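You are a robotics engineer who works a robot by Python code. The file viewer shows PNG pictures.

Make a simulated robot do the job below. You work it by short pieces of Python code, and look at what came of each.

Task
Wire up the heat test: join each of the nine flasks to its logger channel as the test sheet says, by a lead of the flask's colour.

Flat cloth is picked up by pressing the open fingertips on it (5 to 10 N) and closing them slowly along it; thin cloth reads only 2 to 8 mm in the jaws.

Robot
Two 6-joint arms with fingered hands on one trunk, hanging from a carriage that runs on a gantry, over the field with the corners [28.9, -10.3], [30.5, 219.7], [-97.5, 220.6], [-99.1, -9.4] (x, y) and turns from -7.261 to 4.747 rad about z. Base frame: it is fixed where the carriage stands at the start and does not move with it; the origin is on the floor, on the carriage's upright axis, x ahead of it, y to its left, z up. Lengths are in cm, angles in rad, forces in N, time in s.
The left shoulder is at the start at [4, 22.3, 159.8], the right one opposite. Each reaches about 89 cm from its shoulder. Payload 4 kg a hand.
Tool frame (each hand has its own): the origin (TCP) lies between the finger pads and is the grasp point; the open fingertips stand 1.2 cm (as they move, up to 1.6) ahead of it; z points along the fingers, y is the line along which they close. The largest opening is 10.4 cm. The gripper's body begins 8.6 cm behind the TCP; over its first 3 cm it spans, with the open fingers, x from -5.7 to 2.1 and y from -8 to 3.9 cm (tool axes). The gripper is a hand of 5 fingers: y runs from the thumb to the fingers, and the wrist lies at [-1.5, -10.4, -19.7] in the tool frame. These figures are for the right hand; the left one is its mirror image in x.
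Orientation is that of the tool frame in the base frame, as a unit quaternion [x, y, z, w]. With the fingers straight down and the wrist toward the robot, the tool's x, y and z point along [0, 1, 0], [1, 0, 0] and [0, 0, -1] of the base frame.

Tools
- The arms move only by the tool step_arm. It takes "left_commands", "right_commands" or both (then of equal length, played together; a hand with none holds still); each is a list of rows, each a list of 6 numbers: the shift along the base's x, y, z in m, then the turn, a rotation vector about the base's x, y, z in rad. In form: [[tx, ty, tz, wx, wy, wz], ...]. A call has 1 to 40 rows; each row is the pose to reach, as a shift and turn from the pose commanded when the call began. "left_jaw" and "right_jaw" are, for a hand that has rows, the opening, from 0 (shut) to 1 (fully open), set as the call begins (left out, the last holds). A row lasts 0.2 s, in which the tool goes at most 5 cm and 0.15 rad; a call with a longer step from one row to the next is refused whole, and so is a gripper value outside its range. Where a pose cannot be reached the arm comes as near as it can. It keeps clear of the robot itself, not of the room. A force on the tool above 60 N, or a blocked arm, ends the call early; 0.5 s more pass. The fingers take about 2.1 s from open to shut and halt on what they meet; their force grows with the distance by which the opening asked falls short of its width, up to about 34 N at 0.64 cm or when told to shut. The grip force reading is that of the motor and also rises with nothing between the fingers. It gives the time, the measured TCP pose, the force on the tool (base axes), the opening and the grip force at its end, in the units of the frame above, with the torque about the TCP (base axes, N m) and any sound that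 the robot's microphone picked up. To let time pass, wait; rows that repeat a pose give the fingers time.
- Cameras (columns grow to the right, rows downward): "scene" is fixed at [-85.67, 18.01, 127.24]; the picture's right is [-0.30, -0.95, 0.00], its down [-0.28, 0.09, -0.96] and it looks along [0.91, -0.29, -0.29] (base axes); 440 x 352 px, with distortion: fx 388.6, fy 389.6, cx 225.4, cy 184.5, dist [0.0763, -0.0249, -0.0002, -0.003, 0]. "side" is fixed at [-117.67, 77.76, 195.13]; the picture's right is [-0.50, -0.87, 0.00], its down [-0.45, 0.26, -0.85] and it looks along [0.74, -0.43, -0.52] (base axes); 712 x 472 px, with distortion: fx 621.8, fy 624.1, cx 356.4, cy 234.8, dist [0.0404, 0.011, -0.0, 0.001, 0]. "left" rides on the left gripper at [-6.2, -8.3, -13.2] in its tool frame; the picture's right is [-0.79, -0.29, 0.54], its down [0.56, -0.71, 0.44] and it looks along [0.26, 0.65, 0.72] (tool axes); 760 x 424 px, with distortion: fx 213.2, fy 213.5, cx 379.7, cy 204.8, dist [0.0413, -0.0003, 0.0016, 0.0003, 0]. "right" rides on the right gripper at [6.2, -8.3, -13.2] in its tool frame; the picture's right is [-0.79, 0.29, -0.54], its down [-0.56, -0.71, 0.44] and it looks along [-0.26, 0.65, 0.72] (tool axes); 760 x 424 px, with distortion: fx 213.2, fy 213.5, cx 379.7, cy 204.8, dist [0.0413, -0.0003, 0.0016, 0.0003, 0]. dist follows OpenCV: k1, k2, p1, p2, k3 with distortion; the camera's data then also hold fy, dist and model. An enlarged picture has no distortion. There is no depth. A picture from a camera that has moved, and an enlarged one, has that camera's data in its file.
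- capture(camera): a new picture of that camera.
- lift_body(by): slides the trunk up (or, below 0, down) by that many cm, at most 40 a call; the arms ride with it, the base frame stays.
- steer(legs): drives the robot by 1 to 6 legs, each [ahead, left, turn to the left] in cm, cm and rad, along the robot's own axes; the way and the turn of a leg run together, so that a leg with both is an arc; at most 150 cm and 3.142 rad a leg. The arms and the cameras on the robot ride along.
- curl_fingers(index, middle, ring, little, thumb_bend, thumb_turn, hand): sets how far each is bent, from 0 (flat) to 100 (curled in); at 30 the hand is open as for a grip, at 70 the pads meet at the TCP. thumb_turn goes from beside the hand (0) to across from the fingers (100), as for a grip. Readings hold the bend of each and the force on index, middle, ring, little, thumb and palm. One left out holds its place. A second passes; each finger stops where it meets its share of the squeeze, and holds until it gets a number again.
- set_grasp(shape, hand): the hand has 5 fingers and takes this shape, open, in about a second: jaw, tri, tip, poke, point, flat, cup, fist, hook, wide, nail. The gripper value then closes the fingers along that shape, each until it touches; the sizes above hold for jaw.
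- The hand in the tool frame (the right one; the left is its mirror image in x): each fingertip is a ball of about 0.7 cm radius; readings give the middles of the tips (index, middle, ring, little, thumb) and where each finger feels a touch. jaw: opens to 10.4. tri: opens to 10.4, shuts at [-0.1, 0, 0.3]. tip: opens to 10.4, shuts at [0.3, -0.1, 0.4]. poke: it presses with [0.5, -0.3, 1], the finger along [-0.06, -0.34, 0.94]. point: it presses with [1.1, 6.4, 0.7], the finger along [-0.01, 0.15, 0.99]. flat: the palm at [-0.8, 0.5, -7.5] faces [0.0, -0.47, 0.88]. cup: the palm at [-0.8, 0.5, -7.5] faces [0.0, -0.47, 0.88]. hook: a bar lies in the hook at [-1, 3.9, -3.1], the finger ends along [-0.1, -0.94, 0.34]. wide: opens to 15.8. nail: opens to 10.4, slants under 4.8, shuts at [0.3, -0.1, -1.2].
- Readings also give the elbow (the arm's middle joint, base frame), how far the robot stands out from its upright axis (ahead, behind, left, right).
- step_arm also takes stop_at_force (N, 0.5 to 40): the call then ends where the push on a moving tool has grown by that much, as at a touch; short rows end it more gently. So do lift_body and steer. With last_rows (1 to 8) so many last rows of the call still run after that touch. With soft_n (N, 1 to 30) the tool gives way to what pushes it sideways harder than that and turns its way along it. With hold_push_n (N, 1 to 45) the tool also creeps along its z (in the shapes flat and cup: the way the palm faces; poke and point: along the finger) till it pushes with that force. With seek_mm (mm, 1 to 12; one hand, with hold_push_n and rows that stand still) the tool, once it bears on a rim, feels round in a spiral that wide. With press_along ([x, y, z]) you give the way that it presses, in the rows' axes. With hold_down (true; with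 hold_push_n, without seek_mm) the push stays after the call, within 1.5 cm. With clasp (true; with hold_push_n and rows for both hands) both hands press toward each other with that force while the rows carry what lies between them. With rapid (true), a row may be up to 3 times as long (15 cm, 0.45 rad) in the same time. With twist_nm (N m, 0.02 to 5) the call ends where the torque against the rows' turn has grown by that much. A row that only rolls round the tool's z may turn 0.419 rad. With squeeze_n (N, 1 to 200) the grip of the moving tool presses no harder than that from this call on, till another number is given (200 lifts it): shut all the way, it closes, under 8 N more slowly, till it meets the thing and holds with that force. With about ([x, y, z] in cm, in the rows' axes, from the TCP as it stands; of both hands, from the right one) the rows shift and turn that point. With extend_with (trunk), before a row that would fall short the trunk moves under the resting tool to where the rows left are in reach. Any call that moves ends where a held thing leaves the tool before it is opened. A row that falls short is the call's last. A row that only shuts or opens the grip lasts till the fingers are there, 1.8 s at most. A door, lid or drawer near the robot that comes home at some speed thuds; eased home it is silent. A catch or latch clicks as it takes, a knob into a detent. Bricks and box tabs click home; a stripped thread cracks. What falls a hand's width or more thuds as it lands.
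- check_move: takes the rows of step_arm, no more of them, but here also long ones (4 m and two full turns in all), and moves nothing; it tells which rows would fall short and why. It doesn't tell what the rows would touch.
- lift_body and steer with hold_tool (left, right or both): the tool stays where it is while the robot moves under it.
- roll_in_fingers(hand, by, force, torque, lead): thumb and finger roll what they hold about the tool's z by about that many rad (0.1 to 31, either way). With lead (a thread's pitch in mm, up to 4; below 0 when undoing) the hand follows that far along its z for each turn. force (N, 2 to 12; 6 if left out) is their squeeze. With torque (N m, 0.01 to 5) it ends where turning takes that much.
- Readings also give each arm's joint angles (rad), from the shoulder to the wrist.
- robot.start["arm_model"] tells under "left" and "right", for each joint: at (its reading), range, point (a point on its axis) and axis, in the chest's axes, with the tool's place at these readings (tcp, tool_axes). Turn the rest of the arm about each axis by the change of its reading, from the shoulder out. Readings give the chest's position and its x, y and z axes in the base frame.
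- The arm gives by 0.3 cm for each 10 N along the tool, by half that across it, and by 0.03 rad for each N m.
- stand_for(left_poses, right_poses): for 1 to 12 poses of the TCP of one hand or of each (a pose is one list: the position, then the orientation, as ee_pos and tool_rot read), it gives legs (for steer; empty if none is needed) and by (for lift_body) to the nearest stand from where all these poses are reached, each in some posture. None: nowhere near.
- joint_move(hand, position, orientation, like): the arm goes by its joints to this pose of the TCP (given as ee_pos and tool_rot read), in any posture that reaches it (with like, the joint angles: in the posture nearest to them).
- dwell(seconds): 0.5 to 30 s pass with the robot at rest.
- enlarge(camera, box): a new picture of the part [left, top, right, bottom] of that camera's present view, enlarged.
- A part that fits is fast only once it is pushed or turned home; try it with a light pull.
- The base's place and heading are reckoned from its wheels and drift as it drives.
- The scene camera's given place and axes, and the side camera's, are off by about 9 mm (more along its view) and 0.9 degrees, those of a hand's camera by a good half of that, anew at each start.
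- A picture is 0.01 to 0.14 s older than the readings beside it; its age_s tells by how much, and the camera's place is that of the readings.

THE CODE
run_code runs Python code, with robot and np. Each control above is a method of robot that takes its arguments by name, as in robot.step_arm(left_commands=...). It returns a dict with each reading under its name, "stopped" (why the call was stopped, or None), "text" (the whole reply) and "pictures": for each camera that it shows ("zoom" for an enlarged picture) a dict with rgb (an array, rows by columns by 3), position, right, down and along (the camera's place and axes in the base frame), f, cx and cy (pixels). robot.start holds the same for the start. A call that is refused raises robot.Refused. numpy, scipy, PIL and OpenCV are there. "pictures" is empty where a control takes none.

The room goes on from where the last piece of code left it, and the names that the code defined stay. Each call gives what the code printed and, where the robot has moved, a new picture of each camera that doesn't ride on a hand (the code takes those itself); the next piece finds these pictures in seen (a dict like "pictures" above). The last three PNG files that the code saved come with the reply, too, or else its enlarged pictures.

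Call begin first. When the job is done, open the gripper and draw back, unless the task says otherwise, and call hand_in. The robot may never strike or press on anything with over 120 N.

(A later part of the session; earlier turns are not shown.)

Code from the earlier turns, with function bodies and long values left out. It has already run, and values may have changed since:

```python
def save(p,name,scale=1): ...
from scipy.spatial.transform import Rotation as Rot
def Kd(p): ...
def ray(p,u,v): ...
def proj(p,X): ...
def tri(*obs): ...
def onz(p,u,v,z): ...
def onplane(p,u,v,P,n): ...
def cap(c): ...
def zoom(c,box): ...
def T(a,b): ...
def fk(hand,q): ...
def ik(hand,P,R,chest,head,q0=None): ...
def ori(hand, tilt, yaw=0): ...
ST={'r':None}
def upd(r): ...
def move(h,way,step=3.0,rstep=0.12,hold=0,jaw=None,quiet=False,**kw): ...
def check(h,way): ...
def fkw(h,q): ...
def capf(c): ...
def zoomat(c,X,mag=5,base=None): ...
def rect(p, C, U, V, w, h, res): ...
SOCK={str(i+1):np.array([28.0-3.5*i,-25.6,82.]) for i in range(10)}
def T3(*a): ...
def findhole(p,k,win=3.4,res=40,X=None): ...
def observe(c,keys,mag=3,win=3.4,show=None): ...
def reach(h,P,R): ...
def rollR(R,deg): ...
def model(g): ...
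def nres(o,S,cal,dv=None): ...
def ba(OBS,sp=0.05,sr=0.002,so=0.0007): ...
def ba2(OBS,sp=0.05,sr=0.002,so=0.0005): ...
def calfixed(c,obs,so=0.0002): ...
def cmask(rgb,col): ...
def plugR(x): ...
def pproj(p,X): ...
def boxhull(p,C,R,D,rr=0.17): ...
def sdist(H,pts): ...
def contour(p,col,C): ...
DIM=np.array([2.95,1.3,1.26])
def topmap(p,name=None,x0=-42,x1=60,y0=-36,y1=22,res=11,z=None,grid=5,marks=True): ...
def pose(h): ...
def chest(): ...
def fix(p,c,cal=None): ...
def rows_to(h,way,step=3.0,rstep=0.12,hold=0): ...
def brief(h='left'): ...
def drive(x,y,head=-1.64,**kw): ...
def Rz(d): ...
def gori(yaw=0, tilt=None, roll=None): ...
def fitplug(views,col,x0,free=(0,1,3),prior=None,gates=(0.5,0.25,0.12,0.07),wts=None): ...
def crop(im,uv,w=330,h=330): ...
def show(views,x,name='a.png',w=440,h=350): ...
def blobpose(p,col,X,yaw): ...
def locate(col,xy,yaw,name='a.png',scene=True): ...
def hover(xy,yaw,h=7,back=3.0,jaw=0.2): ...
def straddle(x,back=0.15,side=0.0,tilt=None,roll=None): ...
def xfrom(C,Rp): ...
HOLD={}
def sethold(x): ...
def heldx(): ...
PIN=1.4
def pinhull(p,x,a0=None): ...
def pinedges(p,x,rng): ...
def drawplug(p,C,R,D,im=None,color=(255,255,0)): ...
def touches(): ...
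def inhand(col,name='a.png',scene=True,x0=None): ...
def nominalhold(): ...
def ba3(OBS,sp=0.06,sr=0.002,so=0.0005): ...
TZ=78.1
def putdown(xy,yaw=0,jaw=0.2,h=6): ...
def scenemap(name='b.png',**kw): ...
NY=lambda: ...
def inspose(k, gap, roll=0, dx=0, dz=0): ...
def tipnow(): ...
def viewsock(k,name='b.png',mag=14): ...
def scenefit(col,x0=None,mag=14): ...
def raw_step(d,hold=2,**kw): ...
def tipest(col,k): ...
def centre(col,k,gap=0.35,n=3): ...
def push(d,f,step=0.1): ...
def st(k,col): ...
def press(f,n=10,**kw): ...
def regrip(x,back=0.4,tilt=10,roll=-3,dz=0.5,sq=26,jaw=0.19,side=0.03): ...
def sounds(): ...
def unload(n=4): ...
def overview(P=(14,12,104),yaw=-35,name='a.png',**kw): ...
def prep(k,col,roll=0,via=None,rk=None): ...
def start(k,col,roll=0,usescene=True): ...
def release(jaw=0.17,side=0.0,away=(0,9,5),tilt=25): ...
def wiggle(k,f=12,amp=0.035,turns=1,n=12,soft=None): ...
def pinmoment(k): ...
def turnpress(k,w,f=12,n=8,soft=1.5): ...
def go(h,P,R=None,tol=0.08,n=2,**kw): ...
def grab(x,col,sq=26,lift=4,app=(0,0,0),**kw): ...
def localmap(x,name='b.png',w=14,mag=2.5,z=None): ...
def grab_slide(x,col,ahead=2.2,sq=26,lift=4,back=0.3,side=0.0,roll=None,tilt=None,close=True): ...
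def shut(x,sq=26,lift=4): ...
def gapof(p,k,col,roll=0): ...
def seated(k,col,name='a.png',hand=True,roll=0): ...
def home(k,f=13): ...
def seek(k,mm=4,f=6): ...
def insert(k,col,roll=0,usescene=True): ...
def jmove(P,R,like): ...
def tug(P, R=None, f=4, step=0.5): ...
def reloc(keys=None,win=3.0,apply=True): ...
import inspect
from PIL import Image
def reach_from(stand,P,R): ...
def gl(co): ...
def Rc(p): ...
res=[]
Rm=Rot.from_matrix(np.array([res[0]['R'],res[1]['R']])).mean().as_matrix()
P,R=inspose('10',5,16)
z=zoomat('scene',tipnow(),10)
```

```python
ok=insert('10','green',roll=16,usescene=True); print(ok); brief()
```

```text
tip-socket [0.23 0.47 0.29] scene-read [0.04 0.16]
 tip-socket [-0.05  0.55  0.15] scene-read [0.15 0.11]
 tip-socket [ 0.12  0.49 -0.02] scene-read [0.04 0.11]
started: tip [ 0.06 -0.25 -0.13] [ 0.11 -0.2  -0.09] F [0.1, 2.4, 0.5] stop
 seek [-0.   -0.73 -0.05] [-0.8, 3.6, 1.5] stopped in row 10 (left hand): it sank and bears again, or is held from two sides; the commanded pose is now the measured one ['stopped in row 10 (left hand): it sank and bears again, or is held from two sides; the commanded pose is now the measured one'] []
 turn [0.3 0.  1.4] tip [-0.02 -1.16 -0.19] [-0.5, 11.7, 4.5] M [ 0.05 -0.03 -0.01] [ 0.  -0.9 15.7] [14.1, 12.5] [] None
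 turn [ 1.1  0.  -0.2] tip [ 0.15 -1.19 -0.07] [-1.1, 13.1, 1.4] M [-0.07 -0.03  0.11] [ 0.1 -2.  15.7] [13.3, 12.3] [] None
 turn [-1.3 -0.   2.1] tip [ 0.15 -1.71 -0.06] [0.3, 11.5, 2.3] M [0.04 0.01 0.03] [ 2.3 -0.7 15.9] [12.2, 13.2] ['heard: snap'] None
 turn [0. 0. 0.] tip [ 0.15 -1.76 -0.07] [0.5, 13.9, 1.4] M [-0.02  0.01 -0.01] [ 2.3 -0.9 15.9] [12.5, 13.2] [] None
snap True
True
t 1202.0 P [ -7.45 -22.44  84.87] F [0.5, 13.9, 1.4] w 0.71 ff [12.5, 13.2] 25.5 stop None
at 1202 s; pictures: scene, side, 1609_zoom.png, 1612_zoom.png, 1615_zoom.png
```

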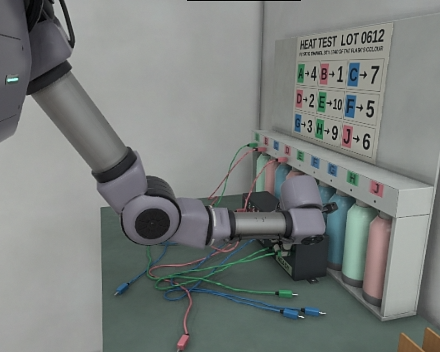

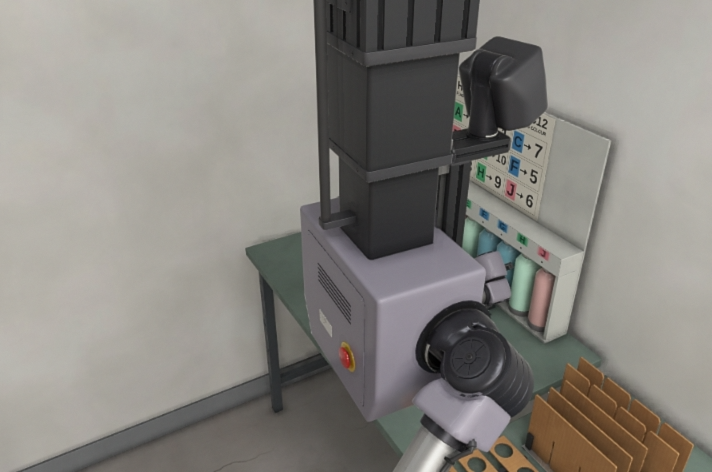

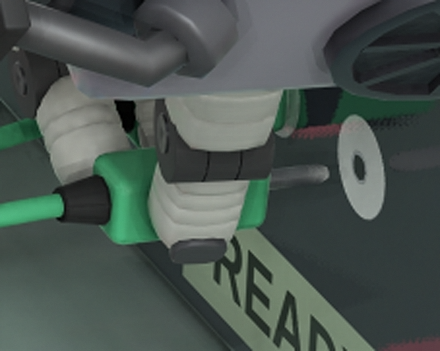

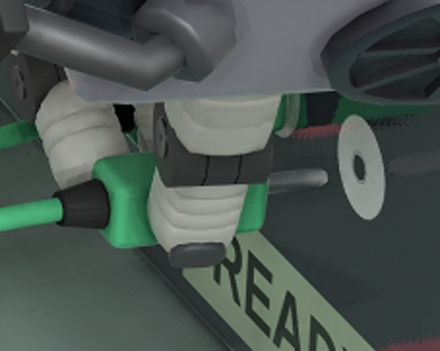

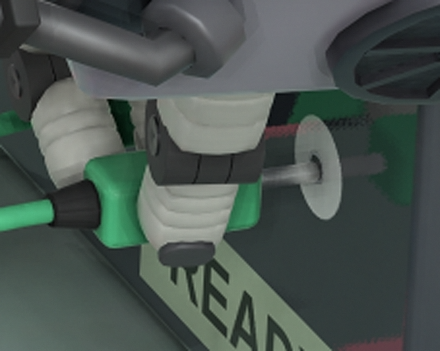

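```python
release(jaw=0.16,side=-0.1,away=(-2,10,7)); brief()
print(seated('10','green',roll=16))
go('left',np.array([-9,-10,100.]),gori(0,15),n=0); 
drive(-20,52,stop_at_force=5); brief()
scenemap('c.png',y1=30)
```

```text
unload [ 0.51 13.9   1.4 ] -> [0.57, 4.27, -0.34]
  unload [ 0.57  4.27 -0.34] -> [1.57, 2.32, -0.29]
  unload [ 1.57  2.32 -0.29] -> [0.57, 0.62, -0.05]
 light pull [0.3, -1.1, -0.7] True []
t 1208.0 P [ -7.77 -22.25  84.76] F [-1.6, -0.2, 1.8] w 1.81 ff [0.2, 2.0] 0.1 stop None
t 1211.7 P [ -9.9  -12.4   91.82] F [-0.2, 0.4, -0.5] w 1.73 ff [0.0, 0.0] 0.1 stop None
10 gap -0.06 roll 14.1 179
[ -7.37 -22.45  84.24  -0.01   0.     0.25]
drive [-18.88  51.4  135.28] None
t 1220.3 P [23.03  7.44 99.93] F [-0.3, 0.1, -0.5] w 1.73 ff [0.0, 0.1] 0.0 stop None
at 1220 s; pictures: scene, side, a.png, c.png
```

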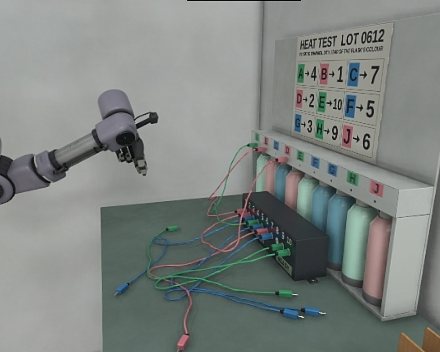

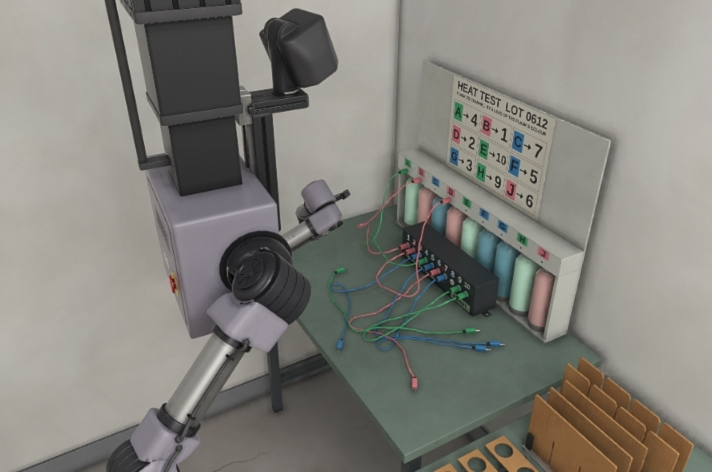

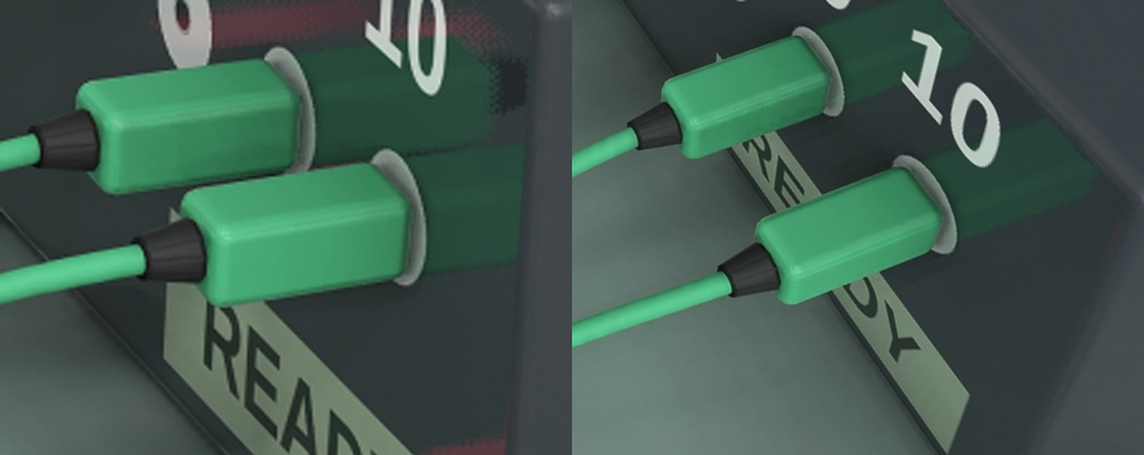

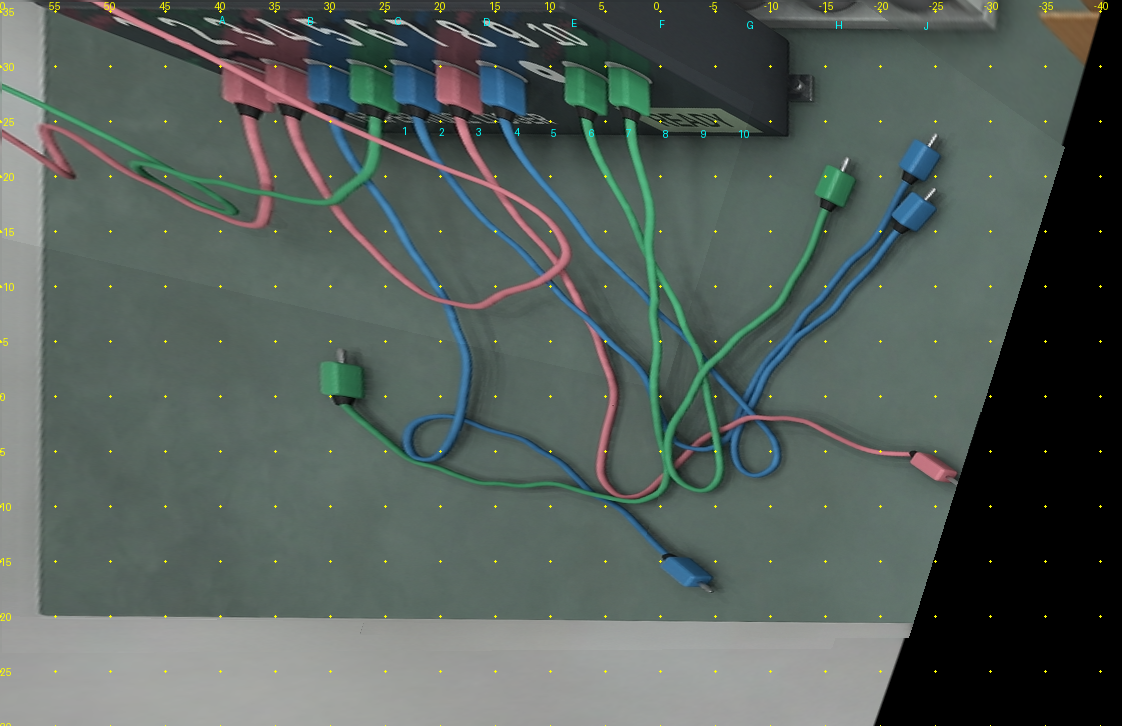

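```python
drive(-16,47,hold_tool='left')
hover((28.7,-1.2),0,h=8,jaw=0.18); brief()
x=locate('green',(28.7,-1.2),0,scene=False); print(x)
localmap(x)
```

```text
drive [-16.04  46.93 135.26] None
q [0.01, 0.274, 0.0, 1.614, -0.431, -1.576, 1.686]
t 1224.5 P [28.67  1.72 86.15] F [0.1, 0.1, 1.1] w 1.91 ff [0.0, 0.1] 0.1 stop None
plug [28.53 -1.26 78.73] -0.8 [293] 0.023
[28.53 -1.26 78.73 -0.01  0.    0.  ]
at 1224 s; pictures: scene, side, a.png, b.png
```

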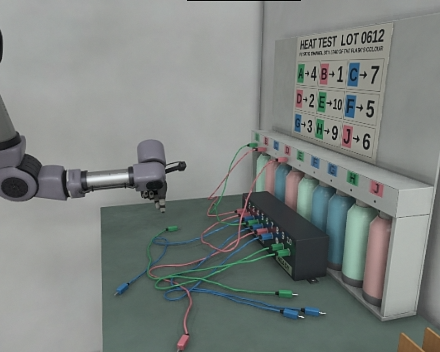

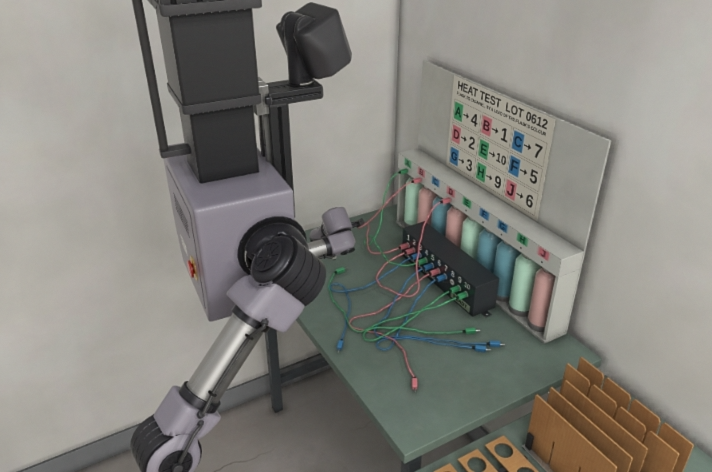

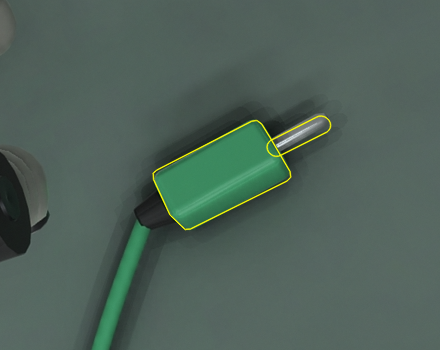

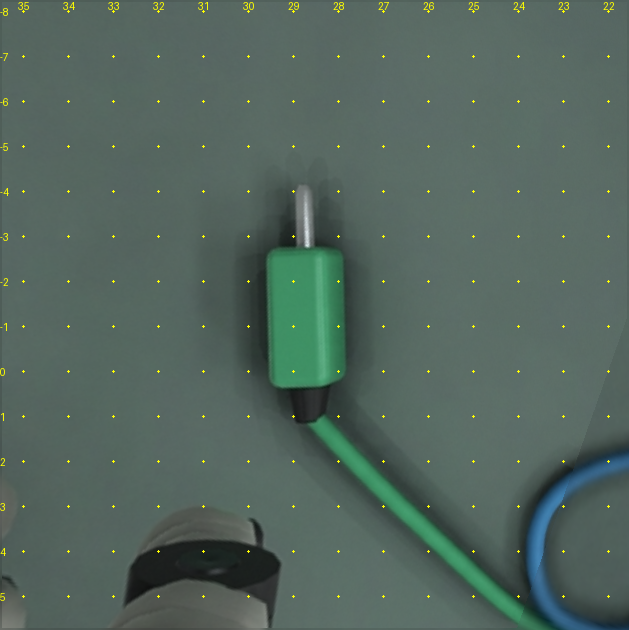

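```python
def torack(k,col,keys,xoff=51):
    P,R=pose('left'); c=chest()[0]; tx=SOCK[k][0]
    upd(robot.lift_body(by=float(146.3-c[2]),stop_at_force=4)); brief()
    P,R=pose('left'); c=chest()[0]
    drive(c[0]+tx-P[0],c[1]+(-11-P[1]),stop_at_force=4); brief()
    drive(tx-xoff,27,hold_tool='left'); brief()
    tug(*inspose(k,7,0)); brief(); upd(robot.dwell(seconds=0.5))
    reloc(keys); return inhand(col)
ok=grab(x,'green',lift=5,back=0.35); print(ok)
if ok:
    tug(np.array([27,1,94.]),gori(0)); brief()
    print(torack('E','green',['E','F','G','C']))
```

```text
second look differs [28.51 -1.39 78.73  0.09  0.    0.  ] [278] 0.032
touch at [28.45 -0.96 79.34] aim [28.56 -0.91] [-0.5, 0.4, 0.2] [None, None, None, None, [0.65, -1.95, 1.12]]
t 1234.0 P [28.47 -0.97 84.39] F [-0.2, 0.2, -0.6] w 0.76 ff [12.9, 11.8] 24.6 stop None
[[-0.64, 0.6, 0.36], [0.95, 0.62, 0.26], None, None, [0.08, -0.71, 0.18]] [-0.22 -0.05  0.64]
True
t 1238.4 P [26.81  1.   93.87] F [-0.3, -0.2, 0.6] w 0.7 ff [13.5, 10.7] 24.3 stop None
t 1245.8 P [ 27.     1.04 105.08] F [-0.2, 0.2, 0.9] w 0.69 ff [13.1, 11.2] 24.2 stop None
drive [-34.56  35.26 146.18] None
t 1251.1 P [  8.33 -10.67 104.88] F [0.1, 0.5, -0.4] w 0.69 ff [13.1, 11.1] 24.3 stop None
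drive [-43.14  27.14 146.33] None
t 1254.1 P [  8.29 -10.67 104.88] F [-0.5, -0.6, -0.5] w 0.7 ff [13.0, 11.0] 24.1 stop None
t 1259.9 P [  8.02 -23.7  102.67] F [0.5, 0.0, -0.8] w 0.7 ff [13.1, 11.0] 24.0 stop None
reloc ['E', 'F'] [-0.01 -0.01  0.02] [ 0. -0.  0.] rms 0.05
held C [-0.41 -0.08  0.63] tip [-3.25  0.06  1.01] ypr [ 2.6 -0.3 -0.5] scene off [0.05 0.01 0.04] [96, 121, 16, 13] 0.011
[  7.95 -24.16 102.08   0.05  -0.01  -0.01]
at 1260 s; pictures: scene, side, a.png
```

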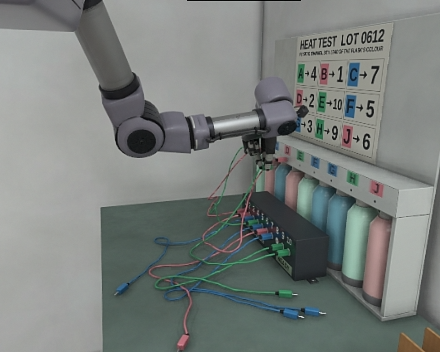

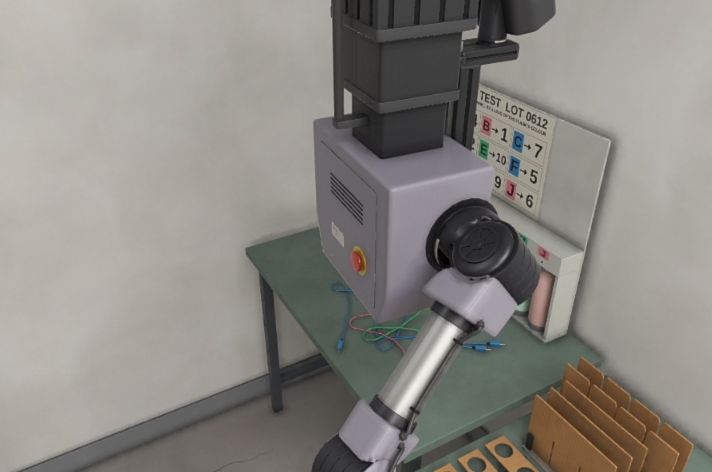

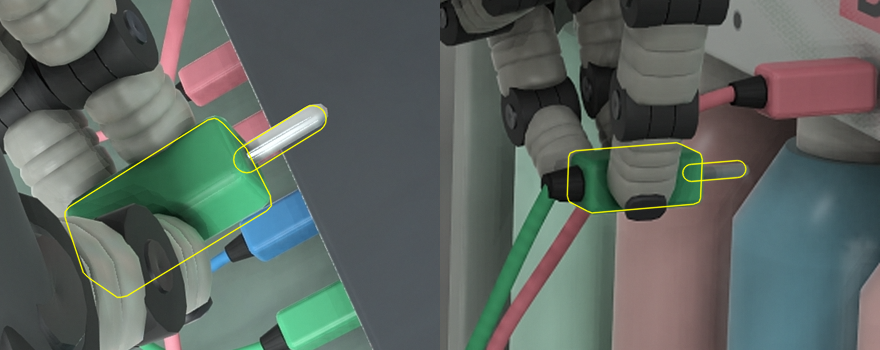

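```python
ok=insert('E','green',roll=0); print(ok); brief()
if ok:
    release(jaw=0.19,away=(-3,10,5)); brief()
    print(seated('E','green'))
    scenemap('c.png',y1=30)
```

```text
tip-socket [0.15 0.47 0.  ] scene-read [-0.09  0.03]
 tip-socket [0.2  0.5  0.07] scene-read [-0.14  0.07]
 tip-socket [-0.11  0.55  0.1 ] scene-read [-0.12 -0.  ]
started: tip [-0.24 -0.51 -0.06] [-0.1  -0.28  0.01] F [0.6, 2.2, 0.2] 
 turn [0.3 0.  1.4] tip [-0.06 -1.09 -0.04] [1.5, 9.3, 2.3] M [ 0.02 -0.01 -0.01] [ 1.4 -0.6 -0.3] [14.1, 12.4] [] None
 turn [ 0.3  0.  -0.3] tip [ 0.04 -1.54 -0.13] [0.6, 8.9, 1.4] M [ 0.01 -0.01  0.02] [ 1.1 -1.1 -0.3] [12.4, 13.0] ['heard: snap'] None
 turn [0. 0. 0.] tip [-0.09 -1.57  0.04] [0.0, 13.3, 2.2] M [ 0.03 -0.02 -0.01] [ 1.1 -1.1 -0.2] [12.3, 12.9] [] None
snap True
True
t 1272.9 P [  7.73 -32.22 102.7 ] F [0.0, 13.3, 2.2] w 0.68 ff [12.3, 12.9] 25.3 stop None
  unload [ 0.  13.3  2.2] -> [2.17, 3.15, -0.57]
  unload [ 2.17  3.15 -0.57] -> [1.17, 0.73, -2.09]
  unload [ 1.17  0.73 -2.09] -> [0.32, 0.88, 0.83]
 light pull [-0.1, -2.2, 0.0] True []
  unload [-0.1 -2.2  0. ] -> [-2.2, 0.21, 0.96]
  unload [-2.2   0.21  0.96] -> [-1.05, 0.0, 0.19]
t 1281.2 P [  7.78 -32.23 102.55] F [0.1, 0.3, 0.3] w 1.88 ff [0.0, 0.1] 0.0 stop None
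t 1284.7 P [  4.84 -22.25 107.48] F [0.3, -0.7, -0.3] w 1.88 ff [0.0, 0.0] 0.1 stop None
E gap -0.4 roll -14.9 165
[  7.83 -32.93 101.93  -0.01   0.    -0.26]
at 1285 s; pictures: scene, side, a.png, c.png
```

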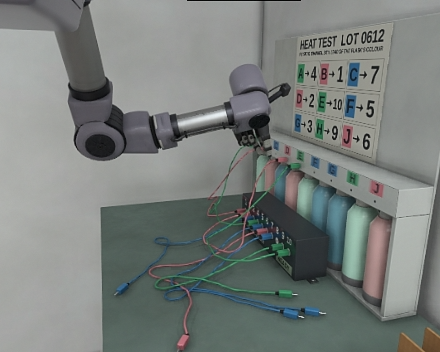

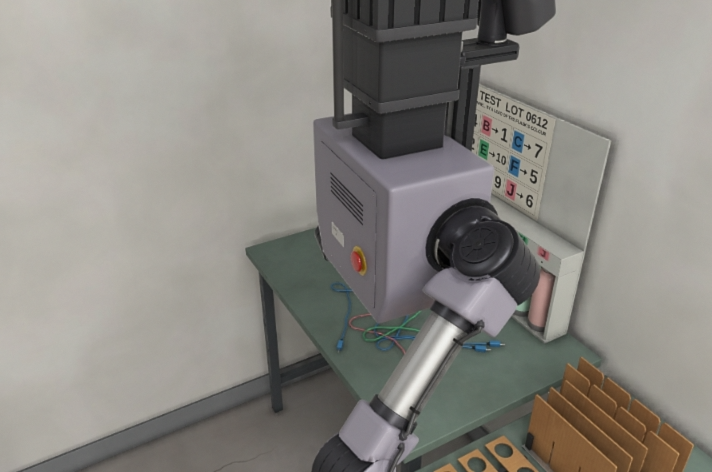

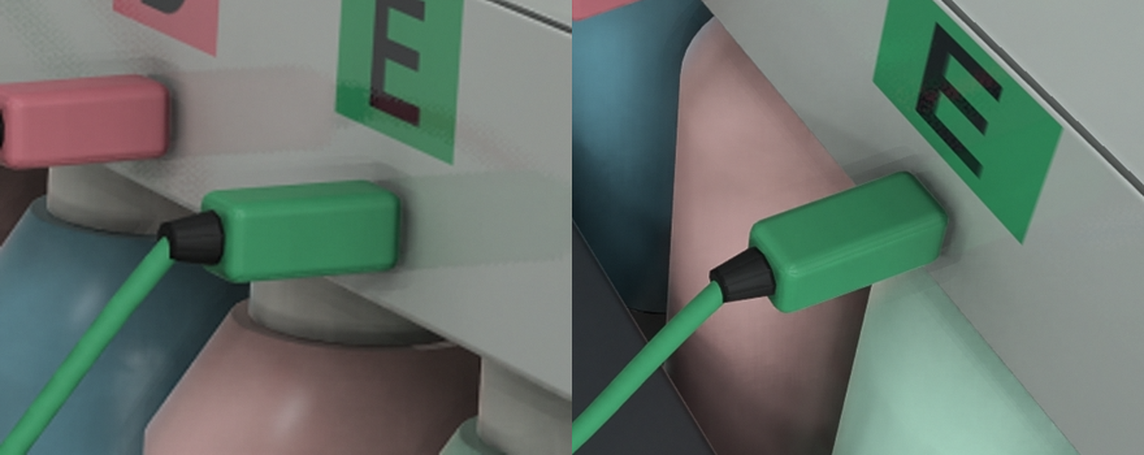

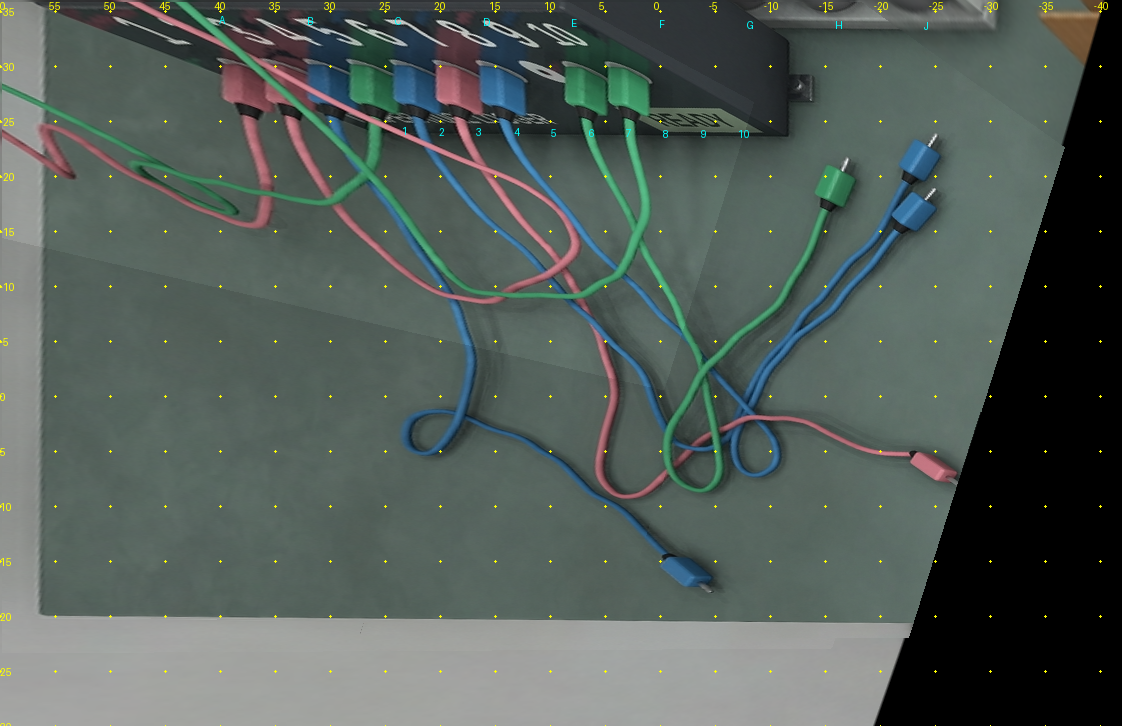

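```python
go('left',np.array([1,-14,108.]),gori(-10,15),n=0)
drive(-57,34,stop_at_force=5)
upd(robot.lift_body(by=-10.8,stop_at_force=5)); brief(); print(chest()[0])
print(reach('left',np.array([-15.8,-19,79.3]),gori(-15)))
go('left',np.array([-17,-13,95.]),gori(-15,20),n=0); upd(robot.dwell(seconds=0.5))
reloc(['8','F','G','H','J'])
hover((-15.8,-19),-15,h=8,jaw=0.18); brief()
x=locate('green',(-15.8,-19),-15,scene=False); print(x)
localmap(x)
```

```text
drive [-57.3   34.08 146.28] None
t 1296.9 P [-13.04  -6.99  97.08] F [0.3, -1.3, 0.2] w 1.88 ff [0.1, 0.1] 0.1 stop None
[-57.22  34.23 135.59]
(array([ 0.19,  0.17,  0.  ,  1.19, -0.54, -1.18,  1.59]), np.float64(0.0), np.float64(0.57))
reloc ['8', 'F', 'G', 'H'] [0.02 0.07 0.1 ] [ 0. -0. -0.] rms 0.09
q [0.082, 0.227, 0.0, 1.532, -0.457, -1.391, 1.48]
t 1300.4 P [-14.89 -16.15  86.03] F [0.4, 0.5, 0.2] w 1.82 ff [0.0, 0.0] 0.0 stop None
plug [-16.06 -18.89  78.73] -24.3 [159] 0.027
[-16.06 -18.89  78.73  -0.42   0.     0.  ]
at 1300 s; pictures: scene, side, a.png, b.png
```

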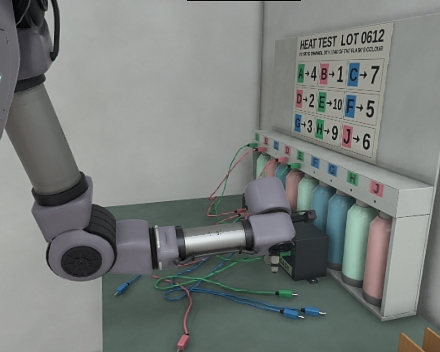

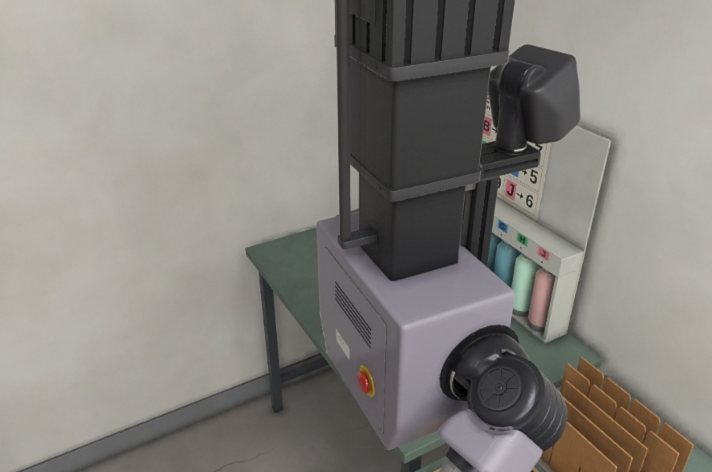

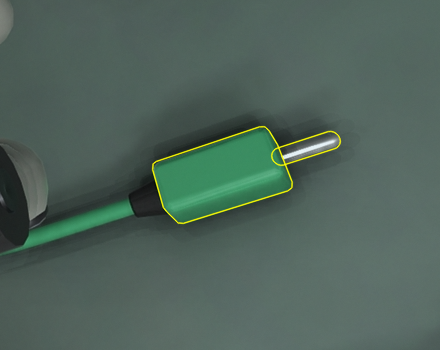

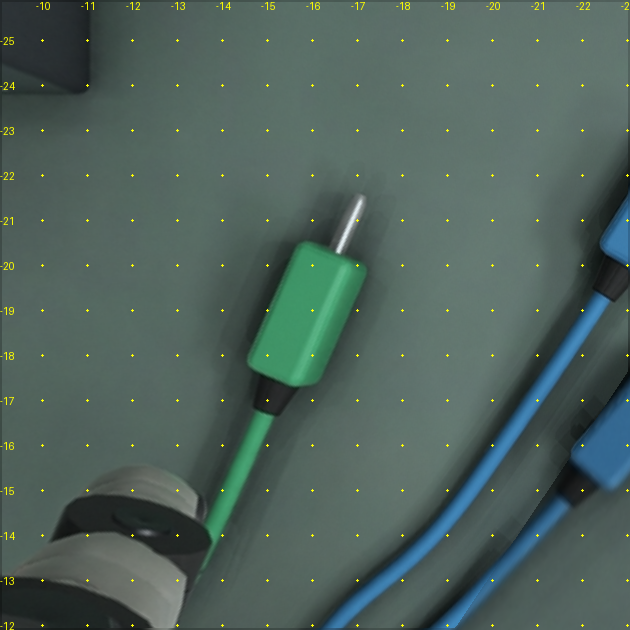

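```python
yaw=np.degrees(x[3]); Pg=x[:3]+Rz(yaw)@np.array([0,0.35,0])
go('left',np.array([Pg[0],Pg[1]+1,TZ+9]),gori(yaw),n=0)
tug(np.array([Pg[0],Pg[1],TZ+3.6]),gori(yaw),f=3)
ok=grab(x,'green',lift=3,back=0.35); print(ok)
if ok:
    tug(np.array([-16,-12,86.]),gori(-15)); tug(np.array([-14,-9,94.]),gori(0)); brief()
    scenemap('c.png',y1=30)
```

```text
touch at [-16.19 -18.61  79.21] aim [-16.05 -18.53] [-0.4, -0.1, 1.5] [None, None, None, None, [0.59, -1.99, 1.19]]
t 1311.9 P [-15.96 -18.7   82.22] F [-0.3, -0.2, -0.4] w 0.74 ff [12.9, 11.1] 23.9 stop None
[[-0.8, 0.61, 0.44], [0.97, 0.64, 0.32], None, None, [0.0, -0.55, 0.28]] [-0.16 -0.05  0.51]
True
t 1319.8 P [-14.13  -8.94  93.74] F [0.4, -0.6, 0.7] w 0.74 ff [13.1, 10.8] 23.9 stop None
at 1320 s; pictures: scene, side, c.png
```

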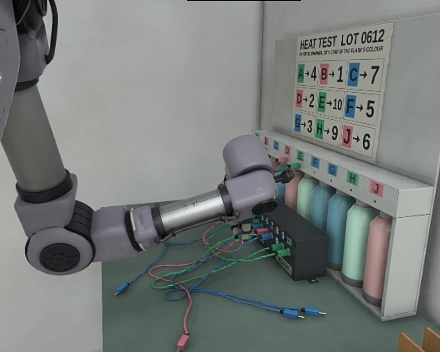

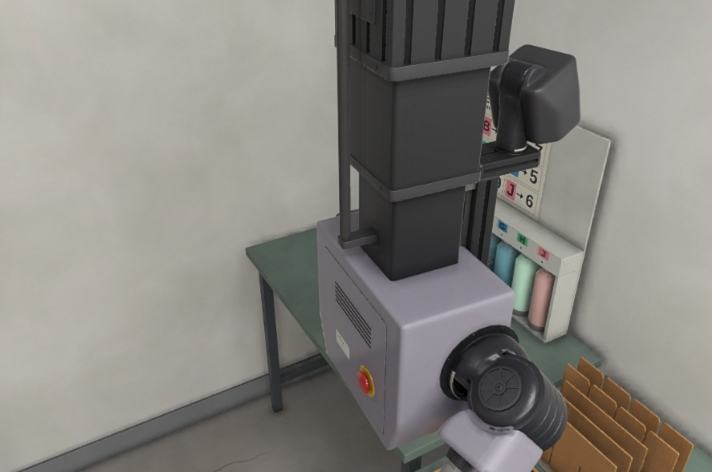

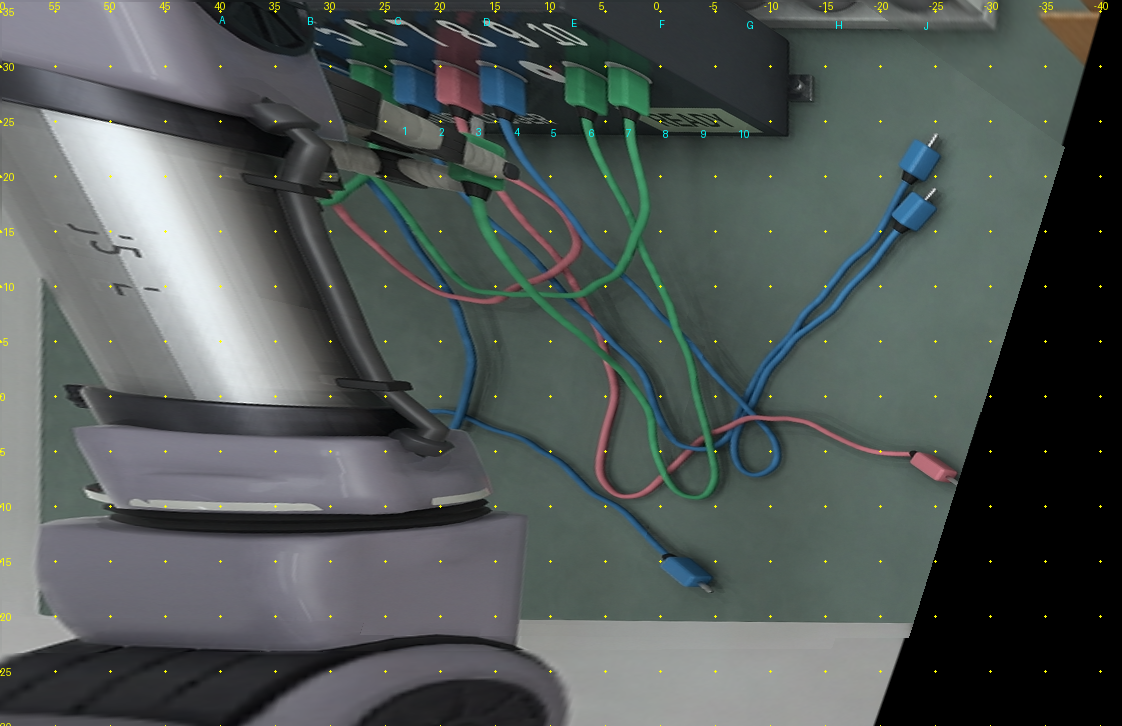

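```python
print(torack('H','green',['G','H','J','F'],xoff=45))
print(ST['r']['left_joint angles'],ST['r']['right_elbow'], reach('left',*inspose('H',-1.6,0)))
```

```text
t 1327.1 P [-14.16  -9.13 104.4 ] F [0.3, -0.6, -0.3] w 0.74 ff [14.0, 10.5] 24.6 stop None
drive [-59.38  32.21 146.25] None
t 1328.6 P [-16.13 -10.96 104.44] F [-0.6, 0.5, -0.4] w 0.74 ff [14.0, 10.6] 24.6 stop None
drive [-61.16  27.27 146.27] None
t 1330.5 P [-16.06 -10.7  104.38] F [0.4, 0.0, -0.1] w 0.74 ff [14.0, 10.6] 24.6 stop None
t 1336.5 P [-16.09 -23.66 102.7 ] F [-0.2, 0.5, -0.1] w 0.74 ff [14.1, 10.6] 24.6 stop None
reloc ['G', 'H', 'F', 'J'] [-0.12 -0.04 -0.05] [-0.  0.  0.] rms 0.09
held C [-0.23  0.02  0.57] tip [-3.07  0.2   1.  ] ypr [-0.7 -1.5  3.9] scene off [ 0.04  0.01 -0.04] [77, 85, 27, 14] 0.015
[-16.22 -24.03 102.17  -0.01  -0.03   0.07]
[0.185, 0.293, 0.0, 1.581, -0.405, -1.637, 1.534] [-88.43, 50.5, 123.32] (array([ 0.44,  0.27,  0.  ,  1.24, -0.37, -1.51,  1.54]), np.float64(0.0), np.float64(0.5))
at 1337 s; pictures: scene, side, a.png
```

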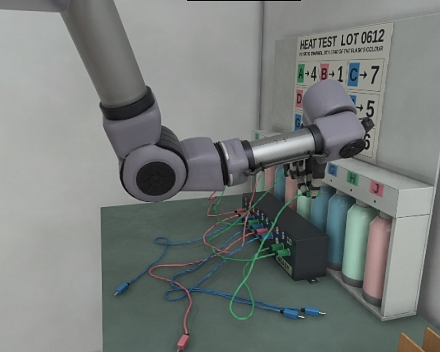

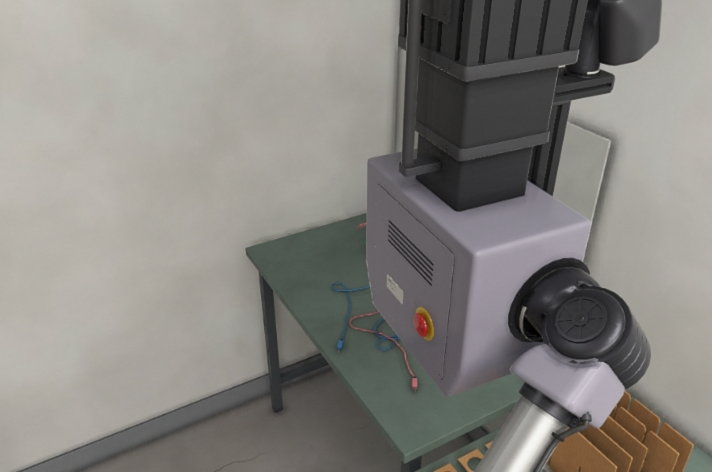

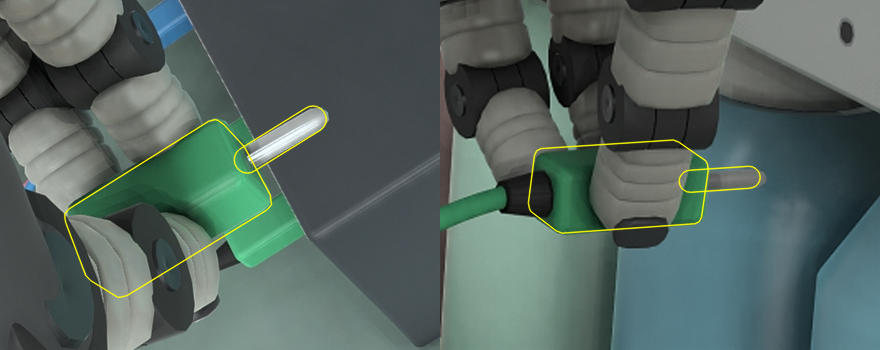

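```python
ok=insert('H','green',roll=2); print(ok); brief()
if ok:
    release(jaw=0.19,away=(-2,10,6)); brief()
    print(seated('H','green'))
    scenemap('c.png',y1=30)
```

```text
tip-socket [0.17 0.81 0.18] scene-read [-0.15 -0.02]
 tip-socket [ 0.03  0.7  -0.04] scene-read [-0.17  0.05]
 tip-socket [0.13 0.43 0.05] scene-read [0.01 0.  ]
started: tip [-0.05 -0.51  0.13] [ 0.02 -0.4   0.12] F [0.8, 1.1, -0.7] stop
 turn [0.3 0.  1.4] tip [ 0.1  -1.23  0.01] [-0.7, 10.2, 0.8] M [-0.01  0.01  0.06] [ 1.1 -0.8  2.1] [13.8, 11.2] [] None
 turn [-0.2 -0.   1.2] tip [-0.04 -1.46 -0.02] [1.2, 8.5, 0.7] M [ 0.01 -0.02 -0.04] [ 2.1 -0.7  2.1] [14.5, 10.3] ['heard: snap'] None
 turn [0. 0. 0.] tip [-0.01 -1.57 -0.15] [-0.5, 13.4, 3.4] M [0.06 0.03 0.02] [ 2.3 -0.8  2. ] [14.3, 10.5] [] None
snap True
True
t 1350.7 P [-16.32 -32.17 102.44] F [-0.5, 13.4, 3.4] w 0.75 ff [14.3, 10.5] 25.0 stop None
  unload [-0.49 13.4   3.4 ] -> [2.38, 2.35, -0.85]
  unload [ 2.38  2.35 -0.85] -> [1.26, -0.04, -0.63]
 light pull [1.1, -1.4, 0.0] True []
  unload [ 1.1 -1.4  0. ] -> [0.55, 1.21, 0.15]
t 1356.7 P [-16.29 -32.08 102.5 ] F [0.2, 0.2, 0.3] w 1.89 ff [0.1, 0.0] 0.0 stop None
t 1360.4 P [-18.43 -22.08 108.66] F [0.2, -0.5, 0.3] w 1.89 ff [0.1, 0.0] 0.1 stop None
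H gap 0.3 roll -13.1 275
[-16.16 -32.   101.94  -0.01   0.    -0.23]
at 1360 s; pictures: scene, side, a.png, c.png
```

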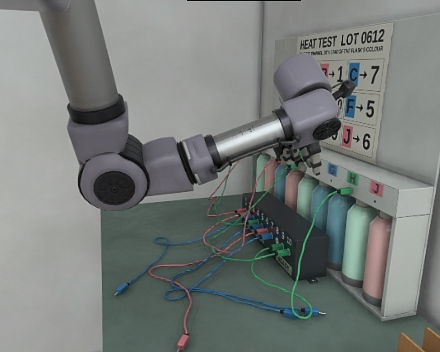

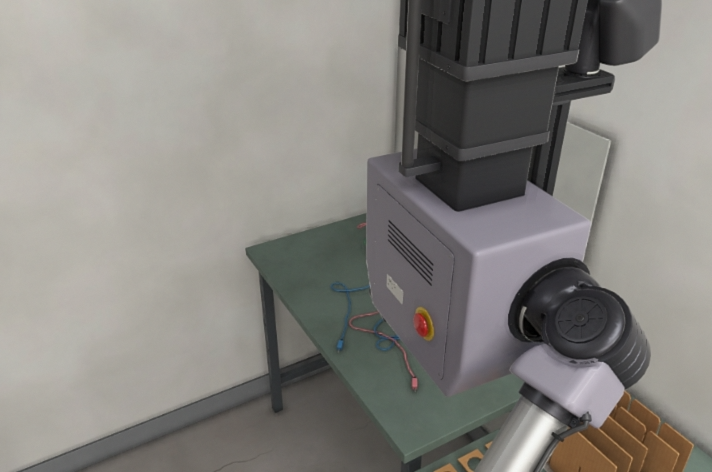

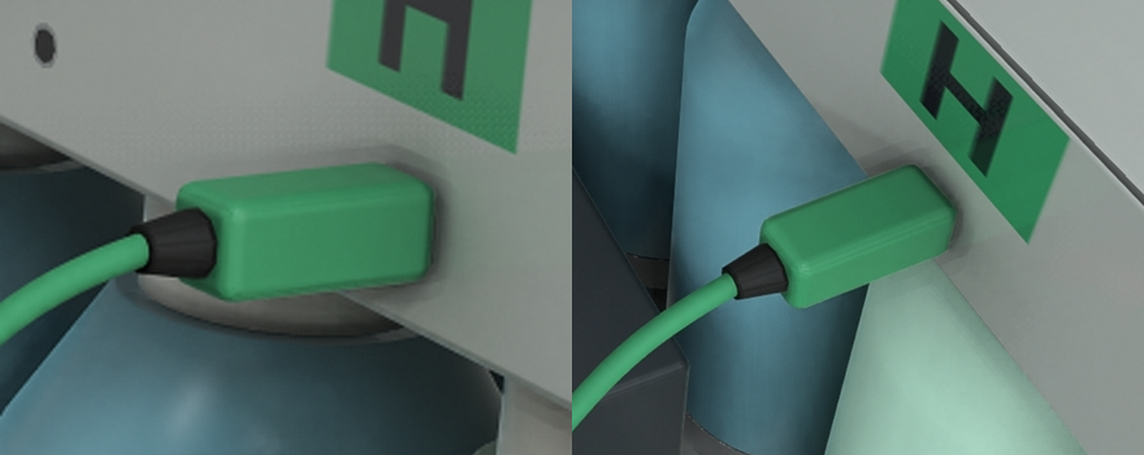

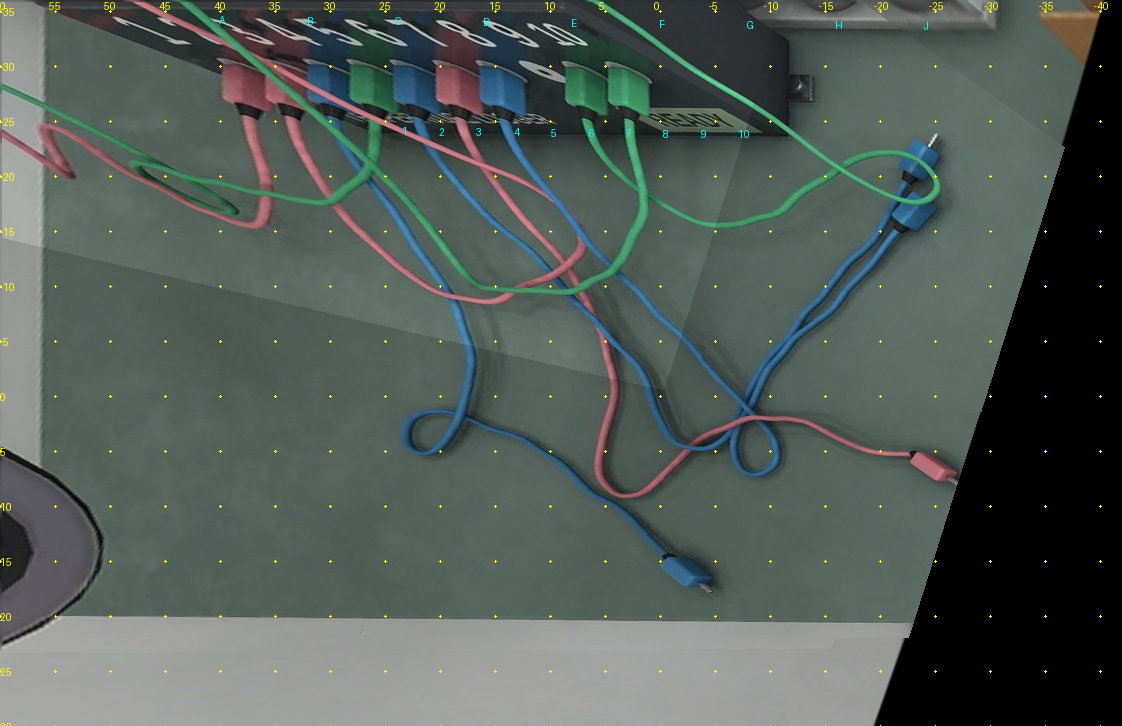

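```python
go('left',np.array([-22,-12,108.]),gori(-30,7),n=0); upd(robot.dwell(seconds=0.5))
zl=zoomat('left',np.array([-20,-17,84.]),2.2); zs=zoomat('scene',np.array([-20,-18,88.]),2.5)
Image.fromarray(zl['rgb']).save('a.png'); Image.fromarray(zs['rgb']).resize((880,704),Image.LANCZOS).save('b.png')
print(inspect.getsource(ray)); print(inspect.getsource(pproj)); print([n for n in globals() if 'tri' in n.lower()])
```

```text
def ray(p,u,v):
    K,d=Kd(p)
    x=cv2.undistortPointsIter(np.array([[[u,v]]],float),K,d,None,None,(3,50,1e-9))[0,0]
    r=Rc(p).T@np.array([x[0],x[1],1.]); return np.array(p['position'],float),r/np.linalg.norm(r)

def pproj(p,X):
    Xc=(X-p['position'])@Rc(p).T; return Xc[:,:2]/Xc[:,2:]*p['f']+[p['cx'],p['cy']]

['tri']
at 1362 s; pictures: scene, side, a.png, b.png
```

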